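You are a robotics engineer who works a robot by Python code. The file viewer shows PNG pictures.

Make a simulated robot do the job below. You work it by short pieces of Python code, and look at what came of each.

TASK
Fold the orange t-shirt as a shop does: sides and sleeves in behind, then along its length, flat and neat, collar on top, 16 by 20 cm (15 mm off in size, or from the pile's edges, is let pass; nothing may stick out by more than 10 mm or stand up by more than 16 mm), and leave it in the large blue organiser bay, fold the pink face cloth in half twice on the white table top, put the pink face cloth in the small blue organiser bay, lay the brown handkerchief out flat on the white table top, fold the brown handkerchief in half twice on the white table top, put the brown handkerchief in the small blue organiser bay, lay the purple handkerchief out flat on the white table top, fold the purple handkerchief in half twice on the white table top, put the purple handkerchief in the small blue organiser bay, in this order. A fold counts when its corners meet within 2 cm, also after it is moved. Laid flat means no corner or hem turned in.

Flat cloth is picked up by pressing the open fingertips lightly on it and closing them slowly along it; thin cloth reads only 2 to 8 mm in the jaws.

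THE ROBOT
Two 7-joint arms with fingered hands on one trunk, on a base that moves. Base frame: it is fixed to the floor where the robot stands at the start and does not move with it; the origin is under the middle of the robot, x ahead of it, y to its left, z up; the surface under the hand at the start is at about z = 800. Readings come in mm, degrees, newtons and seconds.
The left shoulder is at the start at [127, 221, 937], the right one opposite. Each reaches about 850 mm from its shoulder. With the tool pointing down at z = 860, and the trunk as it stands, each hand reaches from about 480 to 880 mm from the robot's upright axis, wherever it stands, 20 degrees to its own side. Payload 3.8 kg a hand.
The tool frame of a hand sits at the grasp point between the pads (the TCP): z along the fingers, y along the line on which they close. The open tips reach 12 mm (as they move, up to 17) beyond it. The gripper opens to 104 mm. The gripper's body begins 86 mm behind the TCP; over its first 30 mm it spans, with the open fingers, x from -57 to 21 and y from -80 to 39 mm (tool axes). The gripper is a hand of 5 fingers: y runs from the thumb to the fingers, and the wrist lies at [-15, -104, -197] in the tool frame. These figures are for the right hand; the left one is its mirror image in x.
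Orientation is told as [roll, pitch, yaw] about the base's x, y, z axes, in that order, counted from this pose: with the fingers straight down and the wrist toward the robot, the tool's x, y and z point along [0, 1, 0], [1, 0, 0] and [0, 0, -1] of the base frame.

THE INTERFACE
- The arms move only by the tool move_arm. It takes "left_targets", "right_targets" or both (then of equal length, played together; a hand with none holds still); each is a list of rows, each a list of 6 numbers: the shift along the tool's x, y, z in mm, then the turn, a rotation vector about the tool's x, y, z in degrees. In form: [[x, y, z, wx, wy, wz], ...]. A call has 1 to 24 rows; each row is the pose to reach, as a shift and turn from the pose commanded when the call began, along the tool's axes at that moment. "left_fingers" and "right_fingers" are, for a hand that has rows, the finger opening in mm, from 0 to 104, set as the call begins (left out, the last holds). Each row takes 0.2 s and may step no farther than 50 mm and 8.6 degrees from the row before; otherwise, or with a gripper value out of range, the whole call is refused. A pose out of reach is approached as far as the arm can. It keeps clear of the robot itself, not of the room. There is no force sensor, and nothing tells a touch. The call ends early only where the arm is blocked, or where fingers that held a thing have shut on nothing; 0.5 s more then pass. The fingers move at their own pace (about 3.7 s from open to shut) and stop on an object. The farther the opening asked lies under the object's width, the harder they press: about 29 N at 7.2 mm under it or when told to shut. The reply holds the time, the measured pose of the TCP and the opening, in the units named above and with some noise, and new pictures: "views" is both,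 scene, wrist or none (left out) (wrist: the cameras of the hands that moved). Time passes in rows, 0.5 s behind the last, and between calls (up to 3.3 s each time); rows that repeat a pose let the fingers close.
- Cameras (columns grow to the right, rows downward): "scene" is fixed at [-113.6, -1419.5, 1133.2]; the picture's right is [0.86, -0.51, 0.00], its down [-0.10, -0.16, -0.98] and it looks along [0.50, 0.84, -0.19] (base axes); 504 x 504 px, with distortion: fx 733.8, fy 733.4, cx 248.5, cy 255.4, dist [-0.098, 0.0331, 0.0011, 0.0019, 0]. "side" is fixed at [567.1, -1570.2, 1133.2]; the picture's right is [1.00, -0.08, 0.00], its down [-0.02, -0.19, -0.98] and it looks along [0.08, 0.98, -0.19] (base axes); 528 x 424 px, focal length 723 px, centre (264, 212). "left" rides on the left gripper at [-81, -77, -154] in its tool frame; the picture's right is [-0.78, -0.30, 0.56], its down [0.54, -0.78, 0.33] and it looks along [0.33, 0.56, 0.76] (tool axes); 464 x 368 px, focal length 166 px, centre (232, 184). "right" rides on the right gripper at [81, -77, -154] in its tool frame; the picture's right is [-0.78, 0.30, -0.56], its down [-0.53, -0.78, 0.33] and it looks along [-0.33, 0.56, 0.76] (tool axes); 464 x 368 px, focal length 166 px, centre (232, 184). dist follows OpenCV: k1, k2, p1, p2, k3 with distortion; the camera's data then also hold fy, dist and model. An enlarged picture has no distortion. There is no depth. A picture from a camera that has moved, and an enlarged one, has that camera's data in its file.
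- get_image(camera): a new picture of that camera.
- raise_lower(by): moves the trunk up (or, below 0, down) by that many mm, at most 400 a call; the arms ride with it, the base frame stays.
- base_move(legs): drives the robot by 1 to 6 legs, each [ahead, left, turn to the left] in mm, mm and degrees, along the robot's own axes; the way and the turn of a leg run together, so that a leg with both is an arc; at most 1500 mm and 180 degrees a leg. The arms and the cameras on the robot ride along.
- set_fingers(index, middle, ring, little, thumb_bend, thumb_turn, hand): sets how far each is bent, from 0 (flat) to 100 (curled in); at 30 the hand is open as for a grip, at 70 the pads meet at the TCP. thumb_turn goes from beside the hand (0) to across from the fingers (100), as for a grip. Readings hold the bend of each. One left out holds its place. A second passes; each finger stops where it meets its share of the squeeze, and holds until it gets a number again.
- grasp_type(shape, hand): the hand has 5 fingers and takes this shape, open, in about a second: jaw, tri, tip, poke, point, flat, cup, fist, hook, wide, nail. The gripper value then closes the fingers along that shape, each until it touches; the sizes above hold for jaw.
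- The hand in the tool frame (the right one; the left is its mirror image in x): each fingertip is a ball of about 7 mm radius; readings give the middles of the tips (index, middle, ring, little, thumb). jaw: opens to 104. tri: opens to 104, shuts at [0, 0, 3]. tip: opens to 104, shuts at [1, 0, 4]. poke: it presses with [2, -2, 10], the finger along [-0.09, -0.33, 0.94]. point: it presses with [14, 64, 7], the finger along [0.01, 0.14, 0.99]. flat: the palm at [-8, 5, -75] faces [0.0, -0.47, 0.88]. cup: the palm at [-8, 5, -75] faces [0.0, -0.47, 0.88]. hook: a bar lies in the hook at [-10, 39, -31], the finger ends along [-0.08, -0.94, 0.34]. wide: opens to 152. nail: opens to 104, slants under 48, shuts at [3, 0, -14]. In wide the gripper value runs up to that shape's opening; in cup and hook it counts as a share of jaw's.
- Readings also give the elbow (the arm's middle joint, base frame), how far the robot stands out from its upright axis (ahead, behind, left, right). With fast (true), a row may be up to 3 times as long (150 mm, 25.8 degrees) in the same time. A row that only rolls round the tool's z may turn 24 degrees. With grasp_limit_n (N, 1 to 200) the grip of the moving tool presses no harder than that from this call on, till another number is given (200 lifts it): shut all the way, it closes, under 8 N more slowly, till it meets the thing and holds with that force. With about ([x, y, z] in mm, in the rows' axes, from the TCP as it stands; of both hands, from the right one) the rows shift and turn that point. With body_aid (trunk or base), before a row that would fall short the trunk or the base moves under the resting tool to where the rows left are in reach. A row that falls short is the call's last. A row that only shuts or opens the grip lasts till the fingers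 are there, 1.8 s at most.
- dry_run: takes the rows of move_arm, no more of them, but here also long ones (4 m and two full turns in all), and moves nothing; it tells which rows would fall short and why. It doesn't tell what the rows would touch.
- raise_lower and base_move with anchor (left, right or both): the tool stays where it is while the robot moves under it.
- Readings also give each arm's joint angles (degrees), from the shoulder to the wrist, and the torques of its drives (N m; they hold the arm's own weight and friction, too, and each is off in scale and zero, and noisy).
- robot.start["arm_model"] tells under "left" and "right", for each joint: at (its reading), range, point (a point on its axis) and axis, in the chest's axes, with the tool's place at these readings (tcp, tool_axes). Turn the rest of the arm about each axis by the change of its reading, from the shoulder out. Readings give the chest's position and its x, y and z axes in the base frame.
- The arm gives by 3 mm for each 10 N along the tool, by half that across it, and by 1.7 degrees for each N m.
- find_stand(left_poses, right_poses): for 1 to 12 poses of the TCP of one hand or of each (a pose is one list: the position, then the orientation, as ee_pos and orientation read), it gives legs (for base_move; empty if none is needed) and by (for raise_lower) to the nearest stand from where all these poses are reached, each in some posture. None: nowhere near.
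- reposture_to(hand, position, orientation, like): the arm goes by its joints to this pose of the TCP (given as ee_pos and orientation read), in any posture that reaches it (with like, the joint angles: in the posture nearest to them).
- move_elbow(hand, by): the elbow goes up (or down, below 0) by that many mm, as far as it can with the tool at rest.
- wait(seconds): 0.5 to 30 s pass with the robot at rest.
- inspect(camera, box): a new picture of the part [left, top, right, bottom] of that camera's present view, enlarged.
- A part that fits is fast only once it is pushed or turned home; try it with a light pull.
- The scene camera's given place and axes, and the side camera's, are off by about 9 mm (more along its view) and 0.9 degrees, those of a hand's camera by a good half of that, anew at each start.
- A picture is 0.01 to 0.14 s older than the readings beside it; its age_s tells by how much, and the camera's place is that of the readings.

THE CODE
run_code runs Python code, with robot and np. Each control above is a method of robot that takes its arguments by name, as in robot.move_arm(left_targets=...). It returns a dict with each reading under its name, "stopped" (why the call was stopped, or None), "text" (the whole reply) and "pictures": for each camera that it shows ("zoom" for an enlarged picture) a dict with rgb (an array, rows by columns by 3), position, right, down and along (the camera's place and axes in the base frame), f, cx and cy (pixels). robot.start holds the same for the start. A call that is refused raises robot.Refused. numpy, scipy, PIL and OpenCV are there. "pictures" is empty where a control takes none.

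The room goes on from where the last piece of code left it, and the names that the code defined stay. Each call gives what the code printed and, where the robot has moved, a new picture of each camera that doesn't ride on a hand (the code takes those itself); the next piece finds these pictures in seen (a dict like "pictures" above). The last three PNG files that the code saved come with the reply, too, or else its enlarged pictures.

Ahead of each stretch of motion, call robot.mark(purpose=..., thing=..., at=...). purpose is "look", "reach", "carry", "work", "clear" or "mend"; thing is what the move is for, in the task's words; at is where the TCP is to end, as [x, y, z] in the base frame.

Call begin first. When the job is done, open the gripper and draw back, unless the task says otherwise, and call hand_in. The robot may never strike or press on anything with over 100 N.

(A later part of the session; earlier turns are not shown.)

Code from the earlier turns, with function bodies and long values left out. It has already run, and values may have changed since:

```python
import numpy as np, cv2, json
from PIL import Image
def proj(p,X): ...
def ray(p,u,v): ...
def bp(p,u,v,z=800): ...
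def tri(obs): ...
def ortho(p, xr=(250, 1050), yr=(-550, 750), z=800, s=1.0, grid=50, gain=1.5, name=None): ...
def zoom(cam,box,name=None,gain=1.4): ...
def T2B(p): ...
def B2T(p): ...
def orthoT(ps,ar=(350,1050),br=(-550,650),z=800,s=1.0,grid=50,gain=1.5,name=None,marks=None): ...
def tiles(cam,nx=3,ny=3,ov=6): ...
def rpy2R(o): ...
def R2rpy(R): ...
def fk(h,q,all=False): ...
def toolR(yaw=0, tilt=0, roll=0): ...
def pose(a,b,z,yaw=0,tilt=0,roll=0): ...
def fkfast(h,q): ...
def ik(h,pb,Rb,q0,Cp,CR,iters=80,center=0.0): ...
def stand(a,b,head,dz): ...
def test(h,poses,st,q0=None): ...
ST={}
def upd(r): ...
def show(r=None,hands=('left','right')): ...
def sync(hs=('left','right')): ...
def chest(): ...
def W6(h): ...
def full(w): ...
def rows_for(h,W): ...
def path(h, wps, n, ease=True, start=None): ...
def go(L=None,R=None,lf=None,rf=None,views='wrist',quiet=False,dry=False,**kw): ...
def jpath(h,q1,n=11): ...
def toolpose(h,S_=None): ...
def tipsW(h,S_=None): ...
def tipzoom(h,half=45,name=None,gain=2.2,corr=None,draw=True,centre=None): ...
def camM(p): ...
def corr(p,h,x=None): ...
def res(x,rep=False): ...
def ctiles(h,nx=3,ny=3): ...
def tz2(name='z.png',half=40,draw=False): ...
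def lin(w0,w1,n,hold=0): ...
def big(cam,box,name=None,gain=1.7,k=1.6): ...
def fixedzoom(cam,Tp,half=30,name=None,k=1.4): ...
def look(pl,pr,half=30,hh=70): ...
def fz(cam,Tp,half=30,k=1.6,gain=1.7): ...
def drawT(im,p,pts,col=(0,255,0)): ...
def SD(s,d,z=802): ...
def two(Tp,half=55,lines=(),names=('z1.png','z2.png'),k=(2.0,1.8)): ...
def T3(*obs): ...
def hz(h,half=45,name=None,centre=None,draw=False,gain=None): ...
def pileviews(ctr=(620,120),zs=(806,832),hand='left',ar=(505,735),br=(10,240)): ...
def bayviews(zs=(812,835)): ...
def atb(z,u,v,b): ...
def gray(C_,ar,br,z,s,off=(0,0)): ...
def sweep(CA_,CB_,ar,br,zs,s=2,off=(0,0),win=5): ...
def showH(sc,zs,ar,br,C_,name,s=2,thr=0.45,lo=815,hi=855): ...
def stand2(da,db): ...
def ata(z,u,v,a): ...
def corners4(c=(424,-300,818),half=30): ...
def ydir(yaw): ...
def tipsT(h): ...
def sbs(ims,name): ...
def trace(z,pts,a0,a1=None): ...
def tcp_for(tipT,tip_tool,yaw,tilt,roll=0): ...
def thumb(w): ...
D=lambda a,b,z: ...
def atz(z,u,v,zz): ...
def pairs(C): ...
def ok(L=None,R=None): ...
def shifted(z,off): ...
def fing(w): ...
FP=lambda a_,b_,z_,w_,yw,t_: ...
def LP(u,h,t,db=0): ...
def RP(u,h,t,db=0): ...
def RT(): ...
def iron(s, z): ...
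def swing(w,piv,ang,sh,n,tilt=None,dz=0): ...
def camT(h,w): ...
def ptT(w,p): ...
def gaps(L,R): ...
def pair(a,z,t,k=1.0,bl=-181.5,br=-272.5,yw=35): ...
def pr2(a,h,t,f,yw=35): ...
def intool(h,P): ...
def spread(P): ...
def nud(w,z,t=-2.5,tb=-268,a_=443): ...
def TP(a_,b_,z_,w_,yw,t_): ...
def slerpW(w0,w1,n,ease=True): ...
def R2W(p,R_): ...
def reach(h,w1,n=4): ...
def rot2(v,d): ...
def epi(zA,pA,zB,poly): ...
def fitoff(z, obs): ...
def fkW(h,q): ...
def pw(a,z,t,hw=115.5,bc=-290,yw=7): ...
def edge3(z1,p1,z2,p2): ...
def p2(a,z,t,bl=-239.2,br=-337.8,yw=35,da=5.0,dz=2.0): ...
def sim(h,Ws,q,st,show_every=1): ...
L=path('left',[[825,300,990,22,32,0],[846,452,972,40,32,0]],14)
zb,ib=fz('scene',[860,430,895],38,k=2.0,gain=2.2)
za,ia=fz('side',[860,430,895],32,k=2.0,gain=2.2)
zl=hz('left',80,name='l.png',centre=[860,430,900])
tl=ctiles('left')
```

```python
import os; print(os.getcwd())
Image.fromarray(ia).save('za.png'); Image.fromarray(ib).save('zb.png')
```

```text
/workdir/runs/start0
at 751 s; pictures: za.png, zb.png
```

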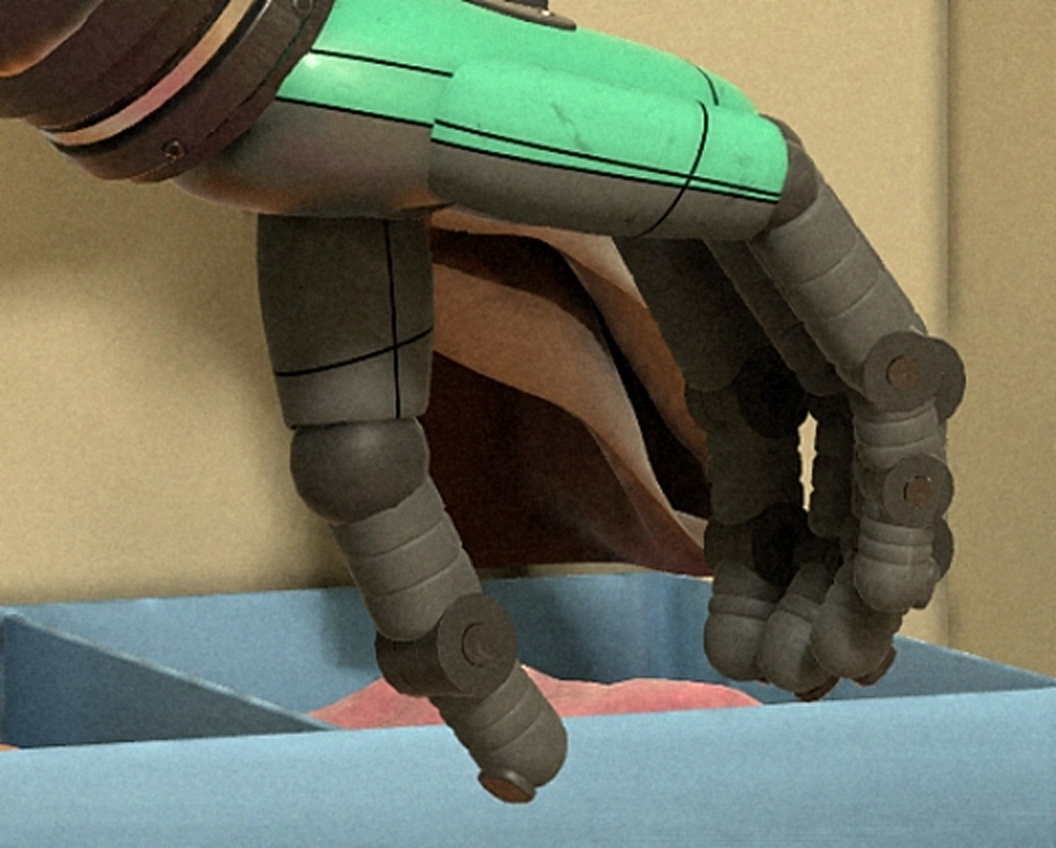

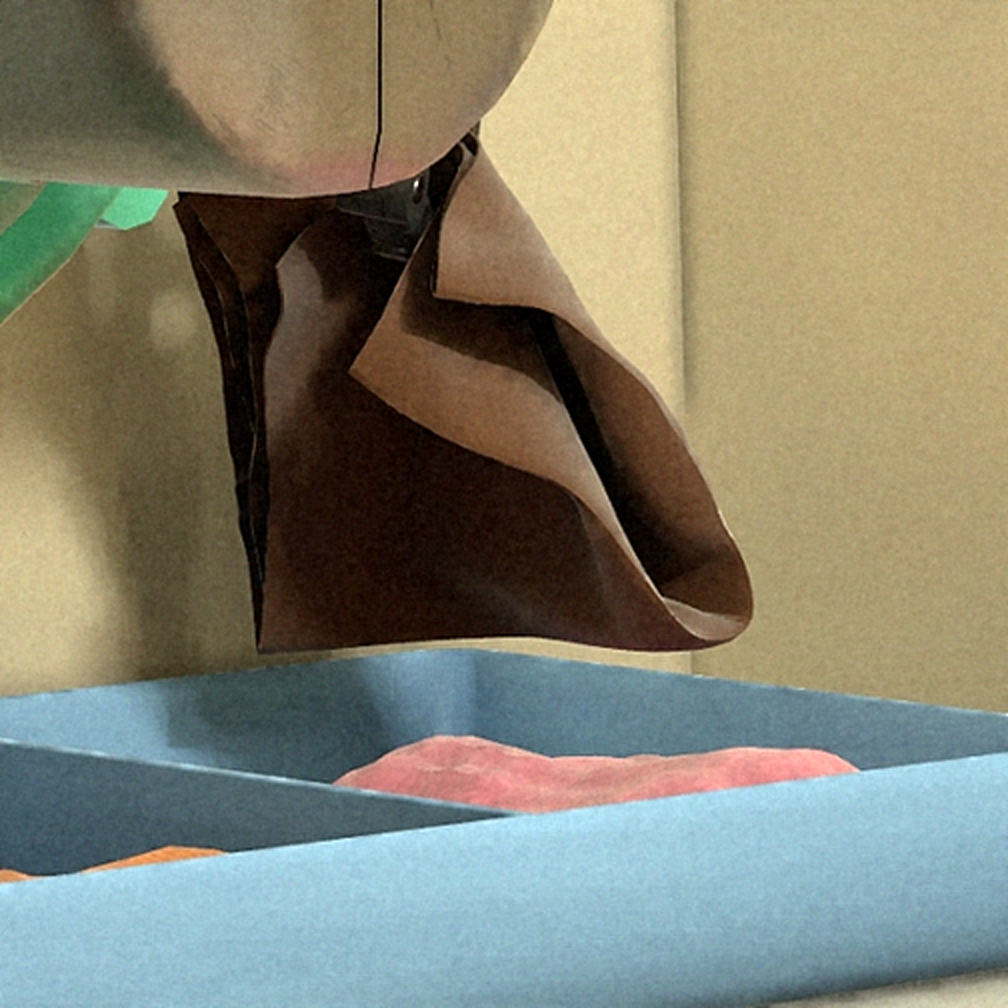

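```python
zb1,o=fitoff(zb,[(tipsT('left')[4],402,218)]); print(o, tipsT('left')[4])
zl0=zl[0]
print('E');E=T3((zb1,435,296),(zl0,343/2,422/2)); print('F');F=T3((zb1,349,373),(zl0,316/2,492/2))
print('BR');BR=T3((zb1,740,632),(zl0,670/2,335/2)); print('BL');BL=T3((zb1,259,653),(zl0,183/2,406/2))
print('pink peak',T3((zb1,455,737),(zl0,515/2,505/2)))
print('pink far-left',atz(zl0,668/2,362/2,835), [atb(zb1,690,750,b_).round() for b_ in (400,440)])
```

```text
[-0.8  1.3  6.9] [843.27850554 448.42693555 968.88303134]
E
[820.3 407.  954.1] [array([6.5, 2.4]), array([-3.5,  1. ])]
F
[810.  424.5 935.8] [array([9.6, 4.3]), array([-5.1,  1.2])]
BR
[896.8 397.  872.2] [array([-2.5,  0.3]), array([ 1.2, -0.8])]
BL
[839.3 530.4 876.5] [array([-79.1, -63.2]), array([32.2, -0.9])]
[847.2 438.4 848.6] [array([4. , 0.6]), array([-1.2,  0.6])]
pink peak [847.15930698 438.36530281 848.62694047]
pink far-left [907.9 415.7 835. ] [array([884., 400., 846.]), array([918., 440., 839.])]
at 751 s; pictures: none, as the robot has not moved
```

```python
L=path('left',[[858,464,946,40,32,0],[838,455,923,38,30,0],[818,447,906,35,28,0]],9)
print(ok(L,None))
r=go(L,None)
zb,ib=fz('scene',[850,430,875],34,k=2.0,gain=2.2); za,ia=fz('side',[850,430,875],28,k=2.0,gain=2.2)
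Image.fromarray(ia).save('za.png'); Image.fromarray(ib).save('zb.png')
zl=hz('left',80,name='l.png',centre=[840,430,870])
```

```text
(True, 'every row is in reach\nleft fingertips at the last pose, as now bent (base frame): [[639.0, 693.0, 909.0], [626.0, 704.0, 908.0], [610.0, 710.0, 911.0], [595.0, ')
t 752.8 base [98.5, 22.4, 19.6] chest [124.7, 31.3, 1105.7] 11.4
left T [817.7 445.9 906.5] rpyT [ -0.1 -28.1  35.1] w 9.8 q [103, 57, -104, 79, 26, -55, 87] elb [ 348.  441. 1097.]
    left meas-cmd [-0.3 -1.1  0.5] tips [[-5.9, 10.3, 3.9], [10.8, 11.8, 4.2], [27.1, 8.3, -0.5], [0.2, -5.4, 1.0]] tq [10.16, -0.23, 9.67, -0.97, -1.31, 0.04, 0.02]
at 754 s; pictures: scene, side, za.png, zb.png, l.png
```

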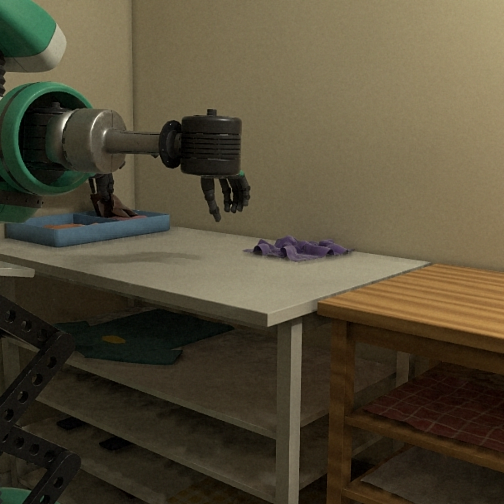

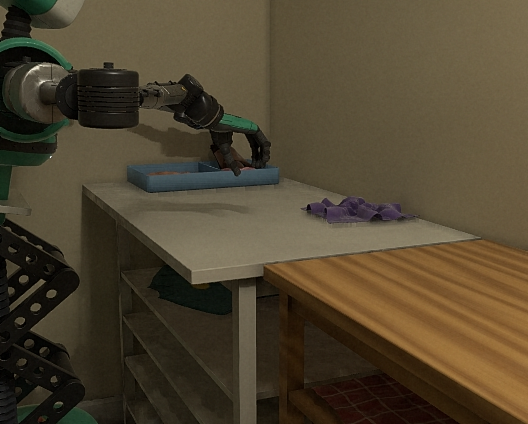

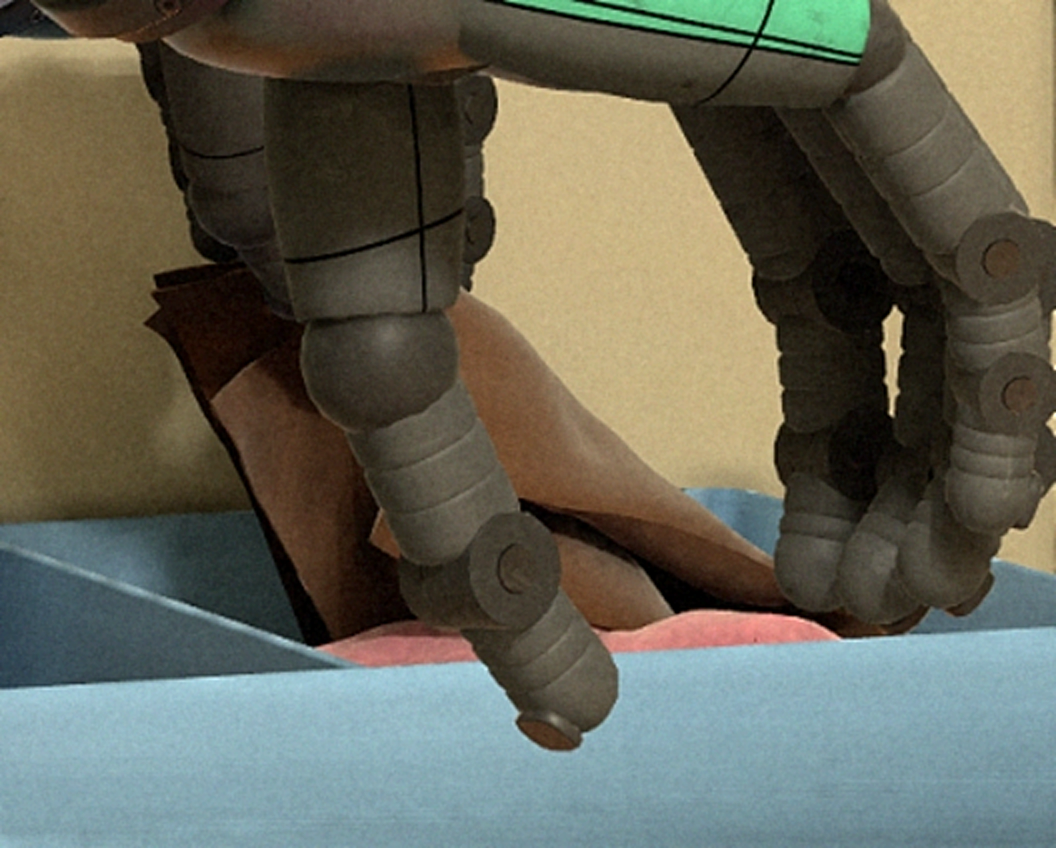

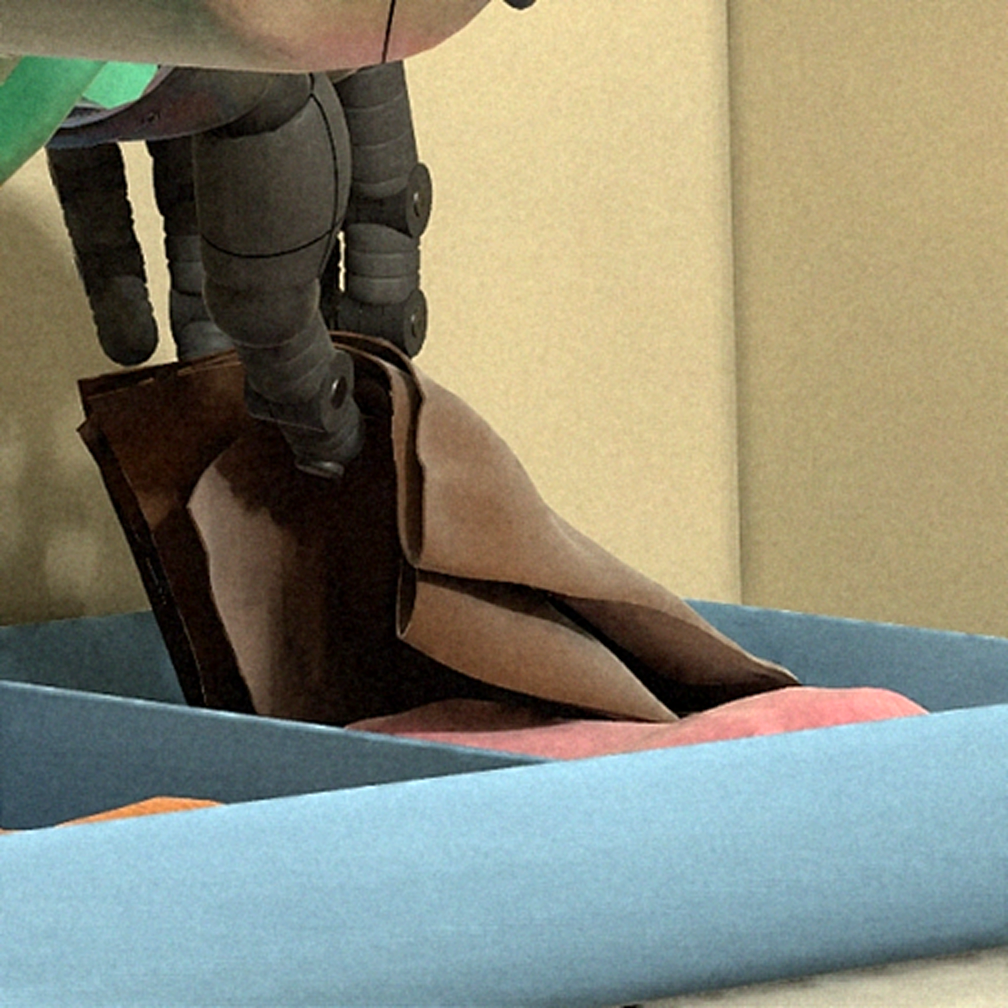

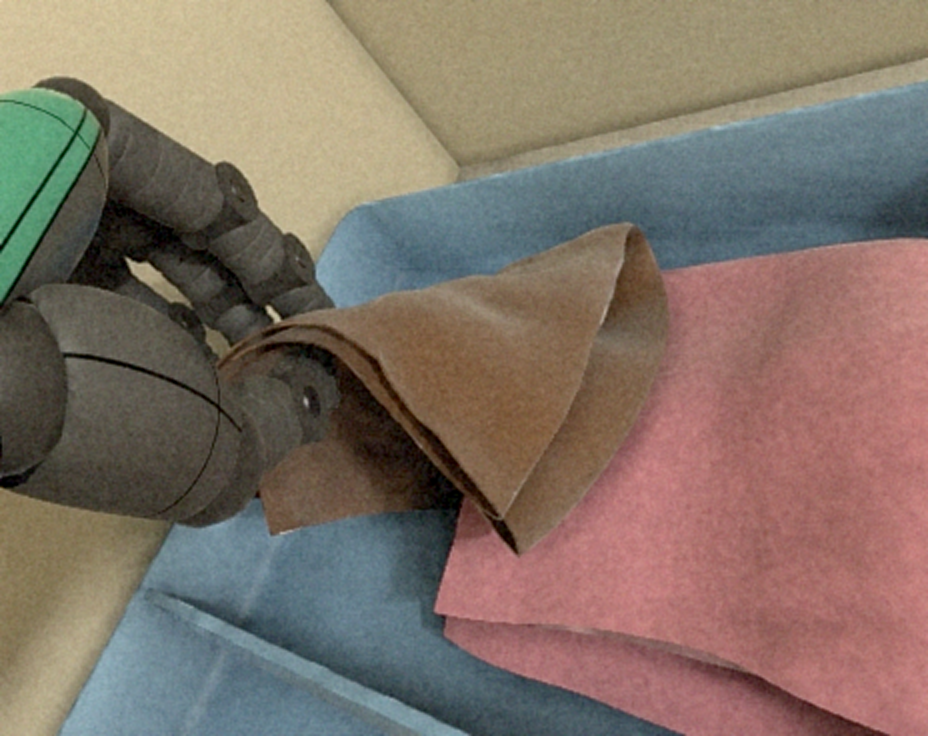

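```python
zb1,o=fitoff(zb,[(tipsT('left')[4],322,437)]); print(o, tipsT('left')[4], tipsT('left')[3])
zl0=zl[0]
za1=shifted(za,-o)
for nm,s_,c_ in [('D',(155,274),(78,380)),('B',(151,293),(87,418)),('A',(144,322),(78,428)),('C',(212,400),(188,500)),('F',(370,541),(400,638))]:
    print(nm); T3((za1,)+s_,(zb1,)+c_)
print('F');F=T3((zb1,400,638),(zl0,518/2,555/2)); print('E');E=T3((zb1,416,568),(zl0,502/2,518/2))
print('corner in left cam'); 
for zz in (880,860,840,820,812): print(atz(zl0,271/2,535/2,zz))
print('BR',atz(zl0,635/2,225/2,845),atz(zl0,635/2,225/2,835))
print('pink nl',atz(zl0,436/2,611/2,835),atz(zl0,446/2,636/2,820))
```

```text
[1.  0.4 8.8] [814.08569301 443.56497655 903.0741024 ] [795.57611944 482.77524651 921.9060013 ]
D
[790.8 493.1 912.9] [array([-0.5,  0.1]), array([ 0.8, -0.4])]
B
[787.2 485.8 907.8] [array([-0.6,  9.4]), array([ 0.4, -9.8])]
A
[786.3 487.7 903.6] [array([-0.5, -0.4]), array([0.8, 0.1])]
C
[790.2 457.3 890.5] [array([-0.5, -2.1]), array([0.9, 1.8])]
F
[808.  412.8 864.7] [array([-0.5,  0. ]), array([ 0.8, -0.3])]
F
[798.8 400.9 866.5] [array([2. , 0.2]), array([-0.5,  0.3])]
E
[800.1 396.6 880.9] [array([2.8, 0.3]), array([-0.9,  0.5])]
corner in left cam
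[785. 460. 880.]
[790.2 485.1 860. ]
[795.3 510.1 840. ]
[800.5 535.1 820. ]
[802.5 545.2 812. ]
BR [910.4 410.7 845. ] [920.2 417.4 835. ]
pink nl [790.5 441.5 835. ] [788.6 447.9 820. ]
at 754 s; pictures: none, as the robot has not moved
```

```python
print(edge3(za1,[(200,395),(250,500),(305,640)],zb1,[(78,428),(120,520),(160,620),(192,705),(230,800)]))
print(edge3(za1,[(250,470),(290,570),(325,635)],zb1,[(188,500),(210,580),(240,660),(258,712),(285,790)]))
for zz in (850,835,820): print(atz(zl0,450/2,508/2,zz))
```

```text
[[802.3 498.6 886.4]
 [813.9 500.6 863.3]
 [825.2 498.9 832.9]]
[[801.5 466.1 874. ]
 [810.2 466.5 852.5]
 [819.9 472.3 837.5]]
[812.1 435.8 850. ]
[817.8 448.7 835. ]
[823.5 461.6 820. ]
at 754 s; pictures: none, as the robot has not moved
```

```python
robot.mark(purpose="mend",thing="brown handkerchief",at=T2B([826,454,880]).tolist())
L=path('left',[[845,450,935,24,30,0],[880,450,944,6,33,0],[890,450,934,2,34,0],[882,451,914,2,34,0],[858,452,896,5,32,0]],16)
print(ok(L,None)); q=sim('left',L,ST['left_joint angles'],stand2(0,0),3)
r=go(L,None)
zb,ib=fz('scene',[850,430,875],34,k=2.0,gain=2.2); za,ia=fz('side',[850,430,875],28,k=2.0,gain=2.2)
Image.fromarray(ia).save('za.png'); Image.fromarray(ib).save('zb.png')
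zl=hz('left',80,name='l.png',centre=[860,430,865])
```

```text
(True, 'every row is in reach\nleft fingertips at the last pose, as now bent (base frame): [[677.0, 705.0, 900.0], [670.0, 720.0, 899.0], [659.0, 733.0, 901.0], [649.0, ')
[821. 448. 911.  34.  28.   0.] err 0 0 [ 104.   57. -104.   78.   26.  -53.   86.] elb [ 347.  441. 1098.] wr [ 659.  357. 1035.]
[836. 450. 929.  28.  29.   0.] err 0 0 [ 105.   57. -103.   76.   28.  -45.   80.] elb [ 345.  442. 1102.] wr [ 663.  375. 1050.]
[858. 450. 940.  18.  31.   0.] err 0 0 [ 106.   57. -104.   69.   34.  -30.   70.] elb [ 347.  441. 1104.] wr [ 671.  406. 1055.]
[881. 450. 944.   6.  33.   0.] err 0 0 [ 110.   52. -116.   57.   62.  -10.   45.] elb [ 363.  427. 1117.] wr [ 685.  446. 1052.]
[879. 451. 910.   2.  34.   0.] err 0 0 [ 110.   50. -125.   54.   72.   -0.   40.] elb [ 369.  421. 1112.] wr [ 682.  459. 1015.]
[858. 452. 896.   5.  32.   0.] err 0 0 [ 96.  58. -97.  63.  49. -12.  46.] elb [ 342.  443. 1076.] wr [ 664.  450. 1008.]
t 758.1 base [98.5, 22.4, 19.6] chest [124.5, 31.3, 1105.7] 11.4
left T [858.1 451.5 897. ] rpyT [ -0.1 -32.3   4.9] w 9.8 q [94, 58, -94, 63, 49, -13, 44] elb [ 340.  445. 1072.]
    left meas-cmd [ 0.1 -0.5  1. ] tips [[-5.9, 10.3, 3.9], [10.8, 11.8, 4.2], [27.1, 8.3, -0.5], [0.2, -5.4, 1.0]] tq [10.18, 1.57, 9.51, -0.51, -0.37, 0.56, 0.06]
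at 759 s; pictures: scene, side, za.png, zb.png, l.png
```

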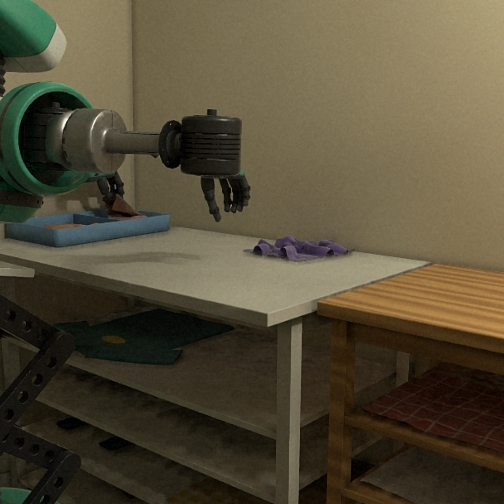

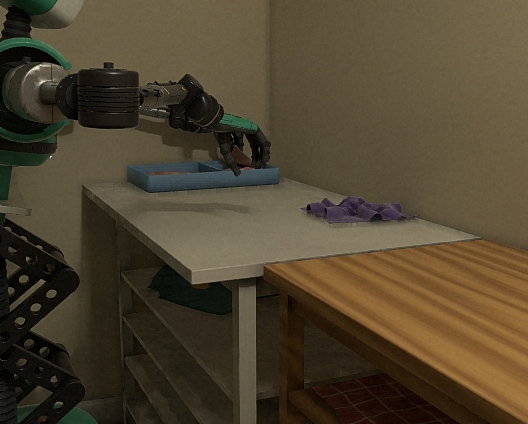

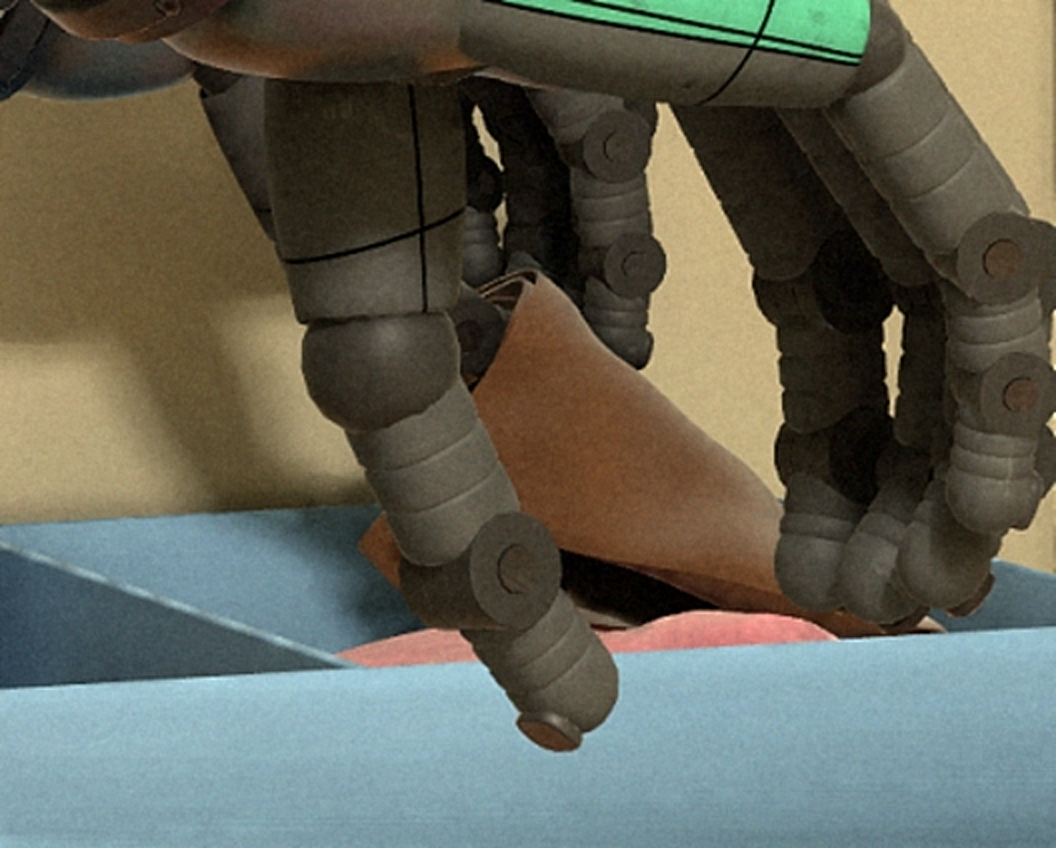

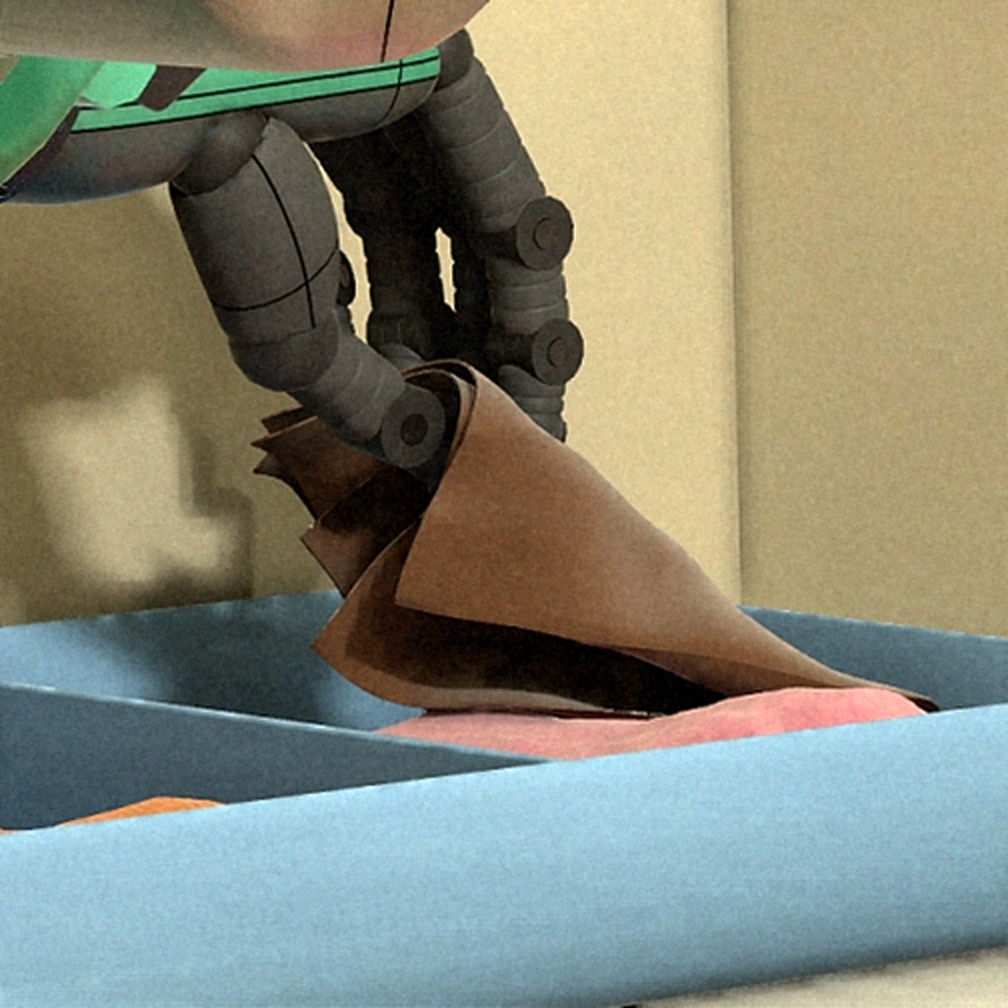

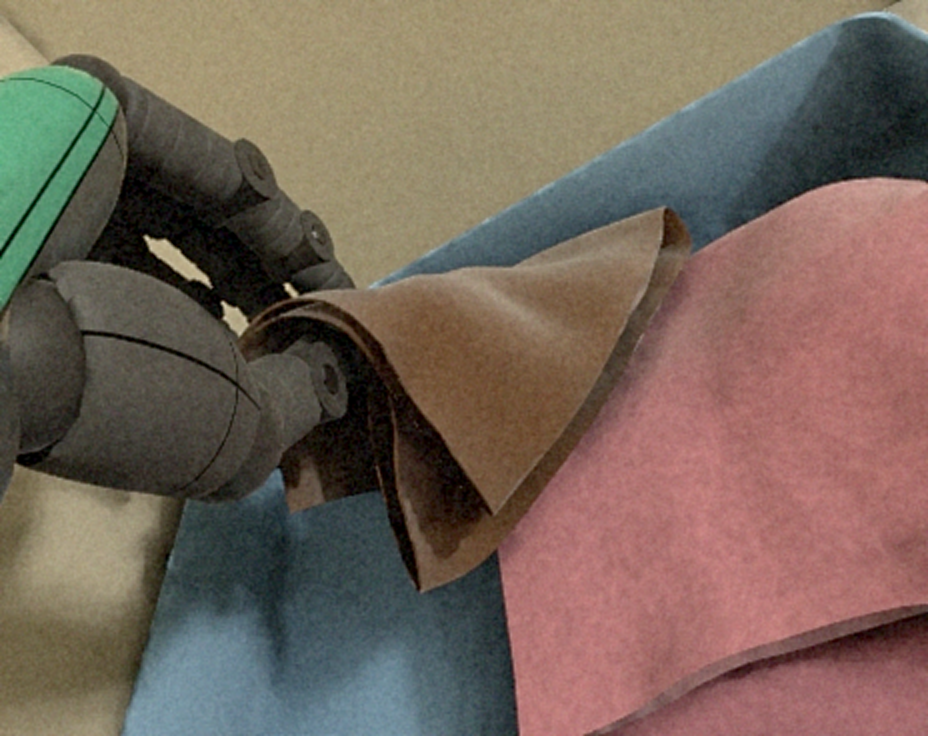

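```python
zl0=zl[0]; zb1,o=fitoff(zb,[(tipsT('left')[4],455,478)]); print(o); 
zb1=shifted(zb,[-1,-0.4,-8.8]); za1=shifted(za,[-1,-0.4,-8.8])
print('F');F=T3((zb1,311,648),(zl0,421/2,592/2)); T3((zb1,311,648),(za1,357,545))
print('E');E=T3((zb1,396,604),(zl0,494/2,514/2))
print('C');T3((zb1,301,537),(zl0,290/2,513/2))
print('BR',atz(zl0,672/2,210/2,845)); print('contact',atz(zl0,497/2,548/2,845),atz(zl0,560/2,470/2,843))
for nm,(u,v) in {'D':(261,420),'B':(250,444),'A':(252,472)}.items(): print(nm,np.round(atb(zb1,u,v,497)))
```

```text
[ 0.9  0.9 11.3]
F
[813.2 447.9 859.1] [array([ 2. , -0.3]), array([-0.2,  0.7])]
[823.1 460.8 857.3] [array([ 0.7, -1.9]), array([-0.5,  1.6])]
E
[815.5 422.7 870.2] [array([ 2.4, -0.6]), array([-0.2,  1. ])]
C
[828.4 469.9 878.9] [array([0.3, 0. ]), array([ 0.1, -0.1])]
BR [907.9 370.6 845. ]
contact [827.6 436.7 845. ] [842.6 419.1 843. ]
D [840. 497. 900.]
B [837. 497. 896.]
A [838. 497. 890.]
at 759 s; pictures: none, as the robot has not moved
```

```python
robot.mark(purpose="carry",thing="brown handkerchief",at=T2B([810,478,840]).tolist())
L=path('left',[[846,444,903,24,31,0],[832,438,897,42,30,0]],7)
print(ok(L,None))
r=go(L,None)
zb,ib=fz('scene',[850,430,875],34,k=2.0,gain=2.2); za,ia=fz('side',[850,430,875],28,k=2.0,gain=2.2)
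Image.fromarray(ia).save('za.png'); Image.fromarray(ib).save('zb.png')
zl=hz('left',80,name='l.png',centre=[850,430,865])
```

```text
(True, 'every row is in reach\nleft fingertips at the last pose, as now bent (base frame): [[655.0, 691.0, 901.0], [640.0, 699.0, 900.0], [624.0, 703.0, 902.0], [608.0, ')
t 761.4 base [98.5, 22.4, 19.6] chest [124.8, 31.2, 1105.6] 11.4
left T [832.3 436.5 897.6] rpyT [ -0.2 -30.1  42.1] w 9.8 q [84, 50, -78, 73, 14, -65, 83] elb [ 366.  416. 1043.]
    left meas-cmd [ 0.3 -1.5  0.6] tips [[-5.9, 10.3, 3.9], [10.8, 11.8, 4.2], [27.1, 8.3, -0.5], [0.2, -5.4, 1.0]] tq [11.09, 1.49, 9.17, 0.14, -1.34, 0.12, 0.0]
at 762 s; pictures: scene, side, za.png, zb.png, l.png
```

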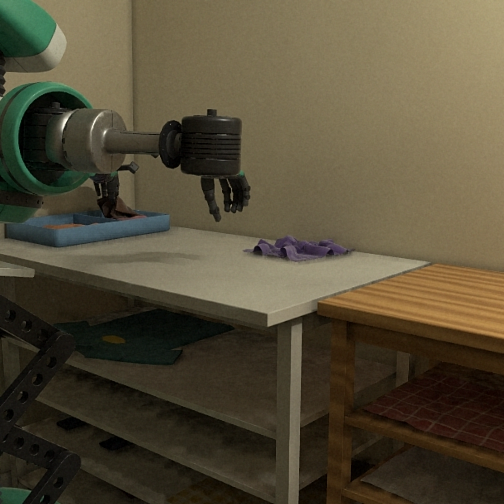

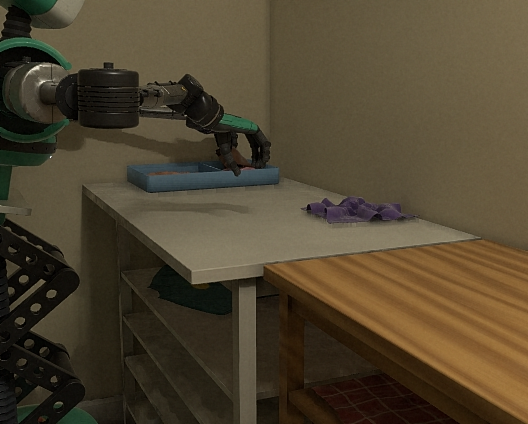

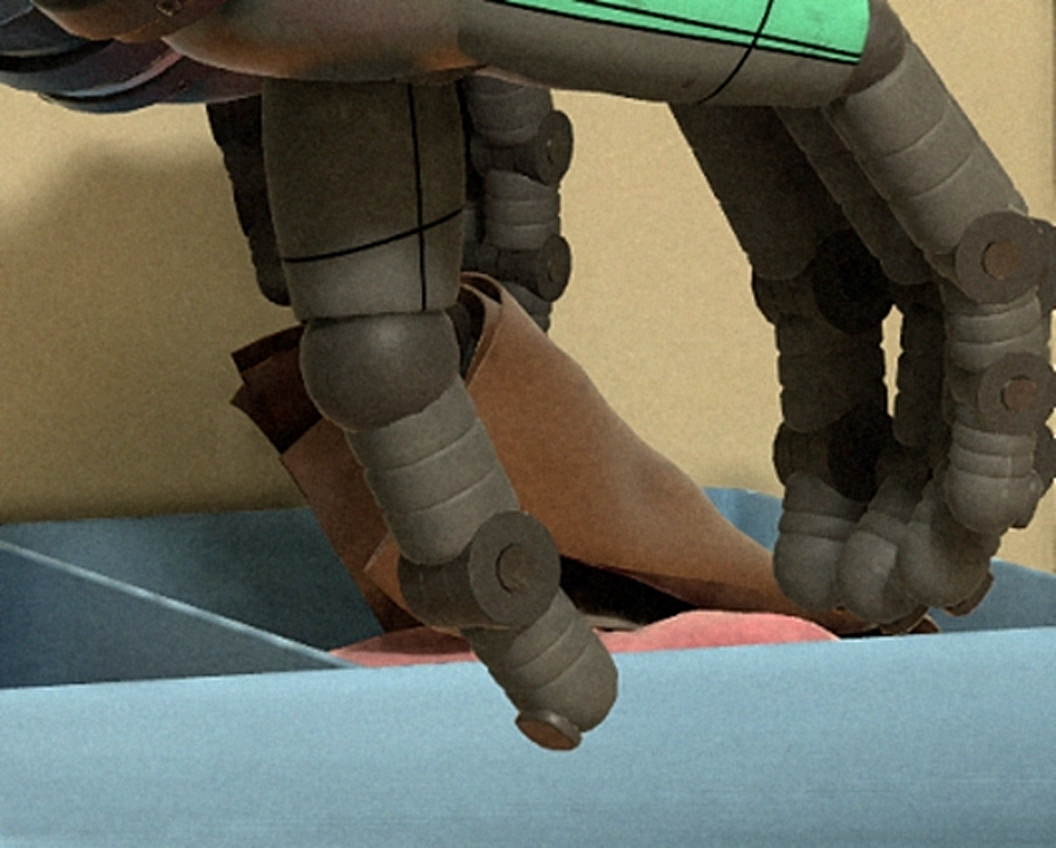

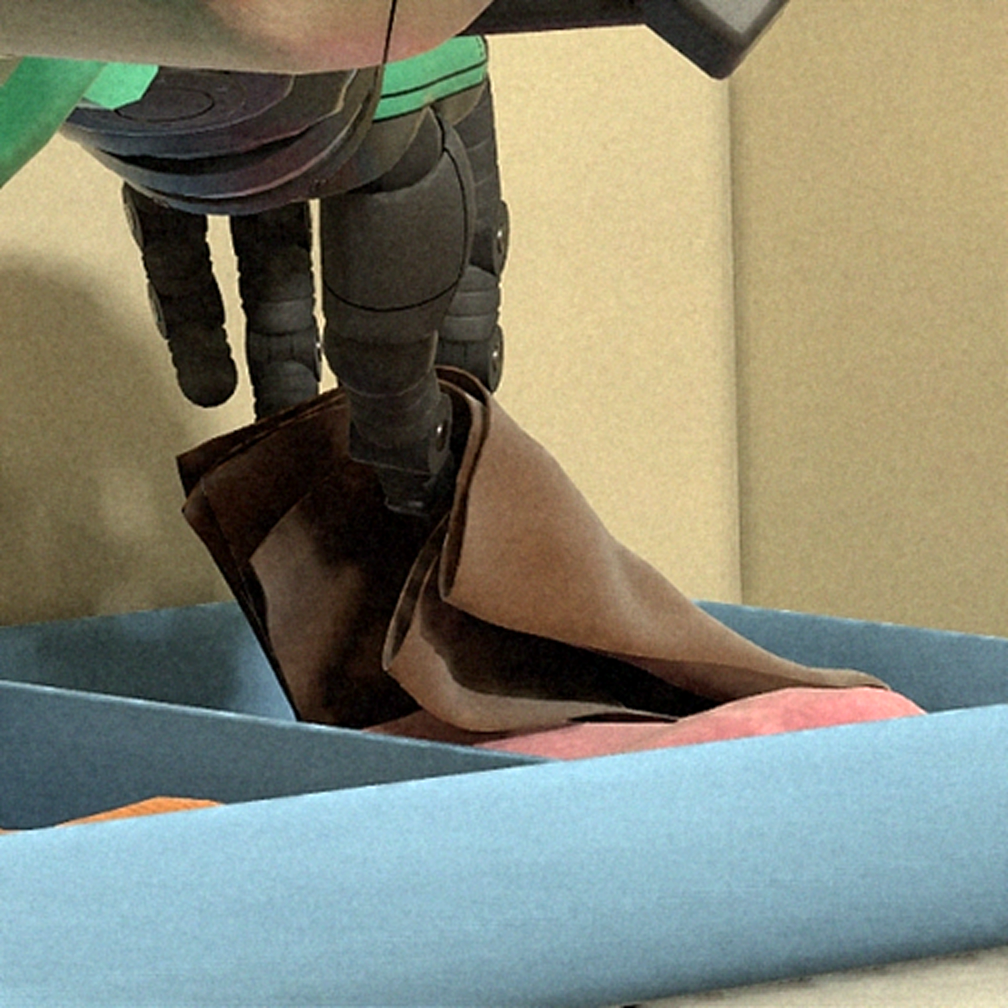

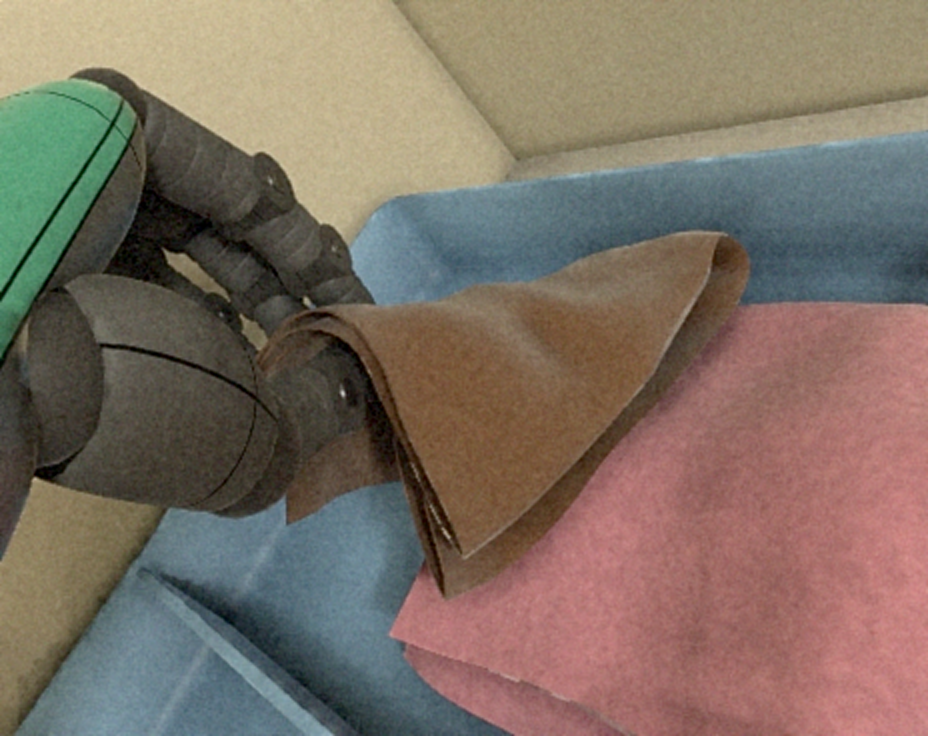

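```python
zl0=zl[0]
zb1=shifted(zb,[-1,-0.4,-8.8]); za1=shifted(za,[-1,-0.4,-8.8])
print('F');F=T3((zb1,386,670),(zl0,445/2,598/2)); T3((zb1,386,670),(za1,365,570))
print('E');E=T3((zb1,443,599),(zl0,464/2,557/2))
print('C');T3((zb1,248,563),(zl0,286/2,525/2)); T3((zb1,248,563),(za1,280,455))
print('BR',atz(zl0,735/2,238/2,845)); 
print('D',T3((zb1,176,458),(za1,231,354)),'A',T3((zb1,181,511),(za1,230,402)))
print(edge3(za1,[(280,455),(330,535),(385,625)],zb1,[(181,511),(230,590),(270,665),(298,718),(340,800)]))
```

```text
F
[800.4 407.9 859.2] [array([1.6, 0.4]), array([-0.4,  0.1])]
[809.2 419.2 857.7] [array([ 0.7, -1.5]), array([-0.5,  1.2])]
E
[806.2 395.2 873.9] [array([5.2, 1.9]), array([-2.4,  0.5])]
C
[795.4 444.8 878.3] [array([2., 1.]), array([-0.7, -0. ])]
[805.  457.6 877.2] [array([ 0.7, -3.3]), array([-0.5,  3. ])]
BR [914.3 386.7 845. ]
[800.7 474.6 897.4] [array([ 0.8, -0.6]), array([-0.5,  0.3])]
[799.2 471.6 887.2] [array([ 0.7, -2.8]), array([-0.5,  2.5])]
D [800.71516748 474.55350468 897.38665747] A [799.24489072 471.59605707 887.23955726]
[[813.7 481.2 874.9]
 [824.7 481.4 857.4]
 [837.5 483.  837.4]]
at 762 s; pictures: none, as the robot has not moved
```

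```python
robot.mark(purpose="mend",thing="brown handkerchief",at=T2B([856,445,888]).tolist())
L=path('left',[[852,442,922,34,32,0],[890,451,939,16,36,0],[907,456,931,12,38,0],[906,456,915,12,38,0],[883,451,900,25,34,0],[857,446,888,42,30,0]],20)
print(ok(L,None)); q=sim('left',L,ST['left_joint angles'],stand2(0,0),3)
r=go(L,None)
zb,ib=fz('scene',[850,430,875],34,k=2.0,gain=2.2); za,ia=fz('side',[850,430,875],28,k=2.0,gain=2.2)
Image.fromarray(ia).save('za.png'); Image.fromarray(ib).save('zb.png')
zl=hz('left',80,name='l.png',centre=[865,430,860])
```

```text
(True, 'every row is in reach\nleft fingertips at the last pose, as now bent (base frame): [[676.0, 706.0, 892.0], [661.0, 715.0, 891.0], [645.0, 719.0, 893.0], [629.0, ')
[835. 439. 902.  41.  30.   0.] err 0 0 [ 85.  50. -78.  73.  14. -63.  82.] elb [ 366.  417. 1045.] wr [ 682.  326. 1020.]
[850. 442. 921.  35.  32.   0.] err 0 0 [ 86.  51. -77.  71.  15. -55.  77.] elb [ 364.  421. 1051.] wr [ 683.  344. 1033.]
[872. 446. 934.  24.  34.   0.] err 0 0 [ 87.  53. -77.  67.  19. -40.  70.] elb [ 360.  426. 1056.] wr [ 686.  380. 1039.]
[904. 455. 935.  13.  38.   0.] err 0 0 [ 89.  49. -81.  52.  30. -19.  57.] elb [ 375.  412. 1058.] wr [ 702.  425. 1027.]
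[894. 454. 905.  18.  36.   0.] err 0 0 [ 83.  48. -74.  56.  17. -26.  66.] elb [ 372.  410. 1037.] wr [ 699.  405. 1002.]
[874. 449. 895.  31.  32.   0.] err 0 0 [ 81.  47. -72.  62.  12. -46.  74.] elb [ 374.  406. 1032.] wr [ 699.  362. 1005.]
[860. 447. 889.  40.  30.   0.] err 0 0 [ 81.  45. -71.  62.  11. -57.  78.] elb [ 382.  396. 1029.] wr [ 705.  336. 1006.]
[857. 446. 888.  42.  30.   0.] err 0 0 [ 82.  44. -71.  62.  11. -60.  79.] elb [ 384.  394. 1029.] wr [ 706.  331. 1007.]
t 766.3 base [98.5, 22.4, 19.6] chest [125.1, 31.3, 1105.1] 11.4
left T [856.7 444.9 888.7] rpyT [ -0.1 -30.2  41.9] w 9.8 q [82, 44, -73, 63, 11, -60, 80] elb [ 383.  396. 1032.]
    left meas-cmd [-0.3 -1.1  0.7] tips [[-5.9, 10.3, 3.9], [10.8, 11.8, 4.2], [27.1, 8.3, -0.5], [0.2, -5.4, 1.0]] tq [11.38, 2.47, 8.2, 1.11, -1.36, 0.22, -0.02]
at 767 s; pictures: scene, side, za.png, zb.png, l.png
```

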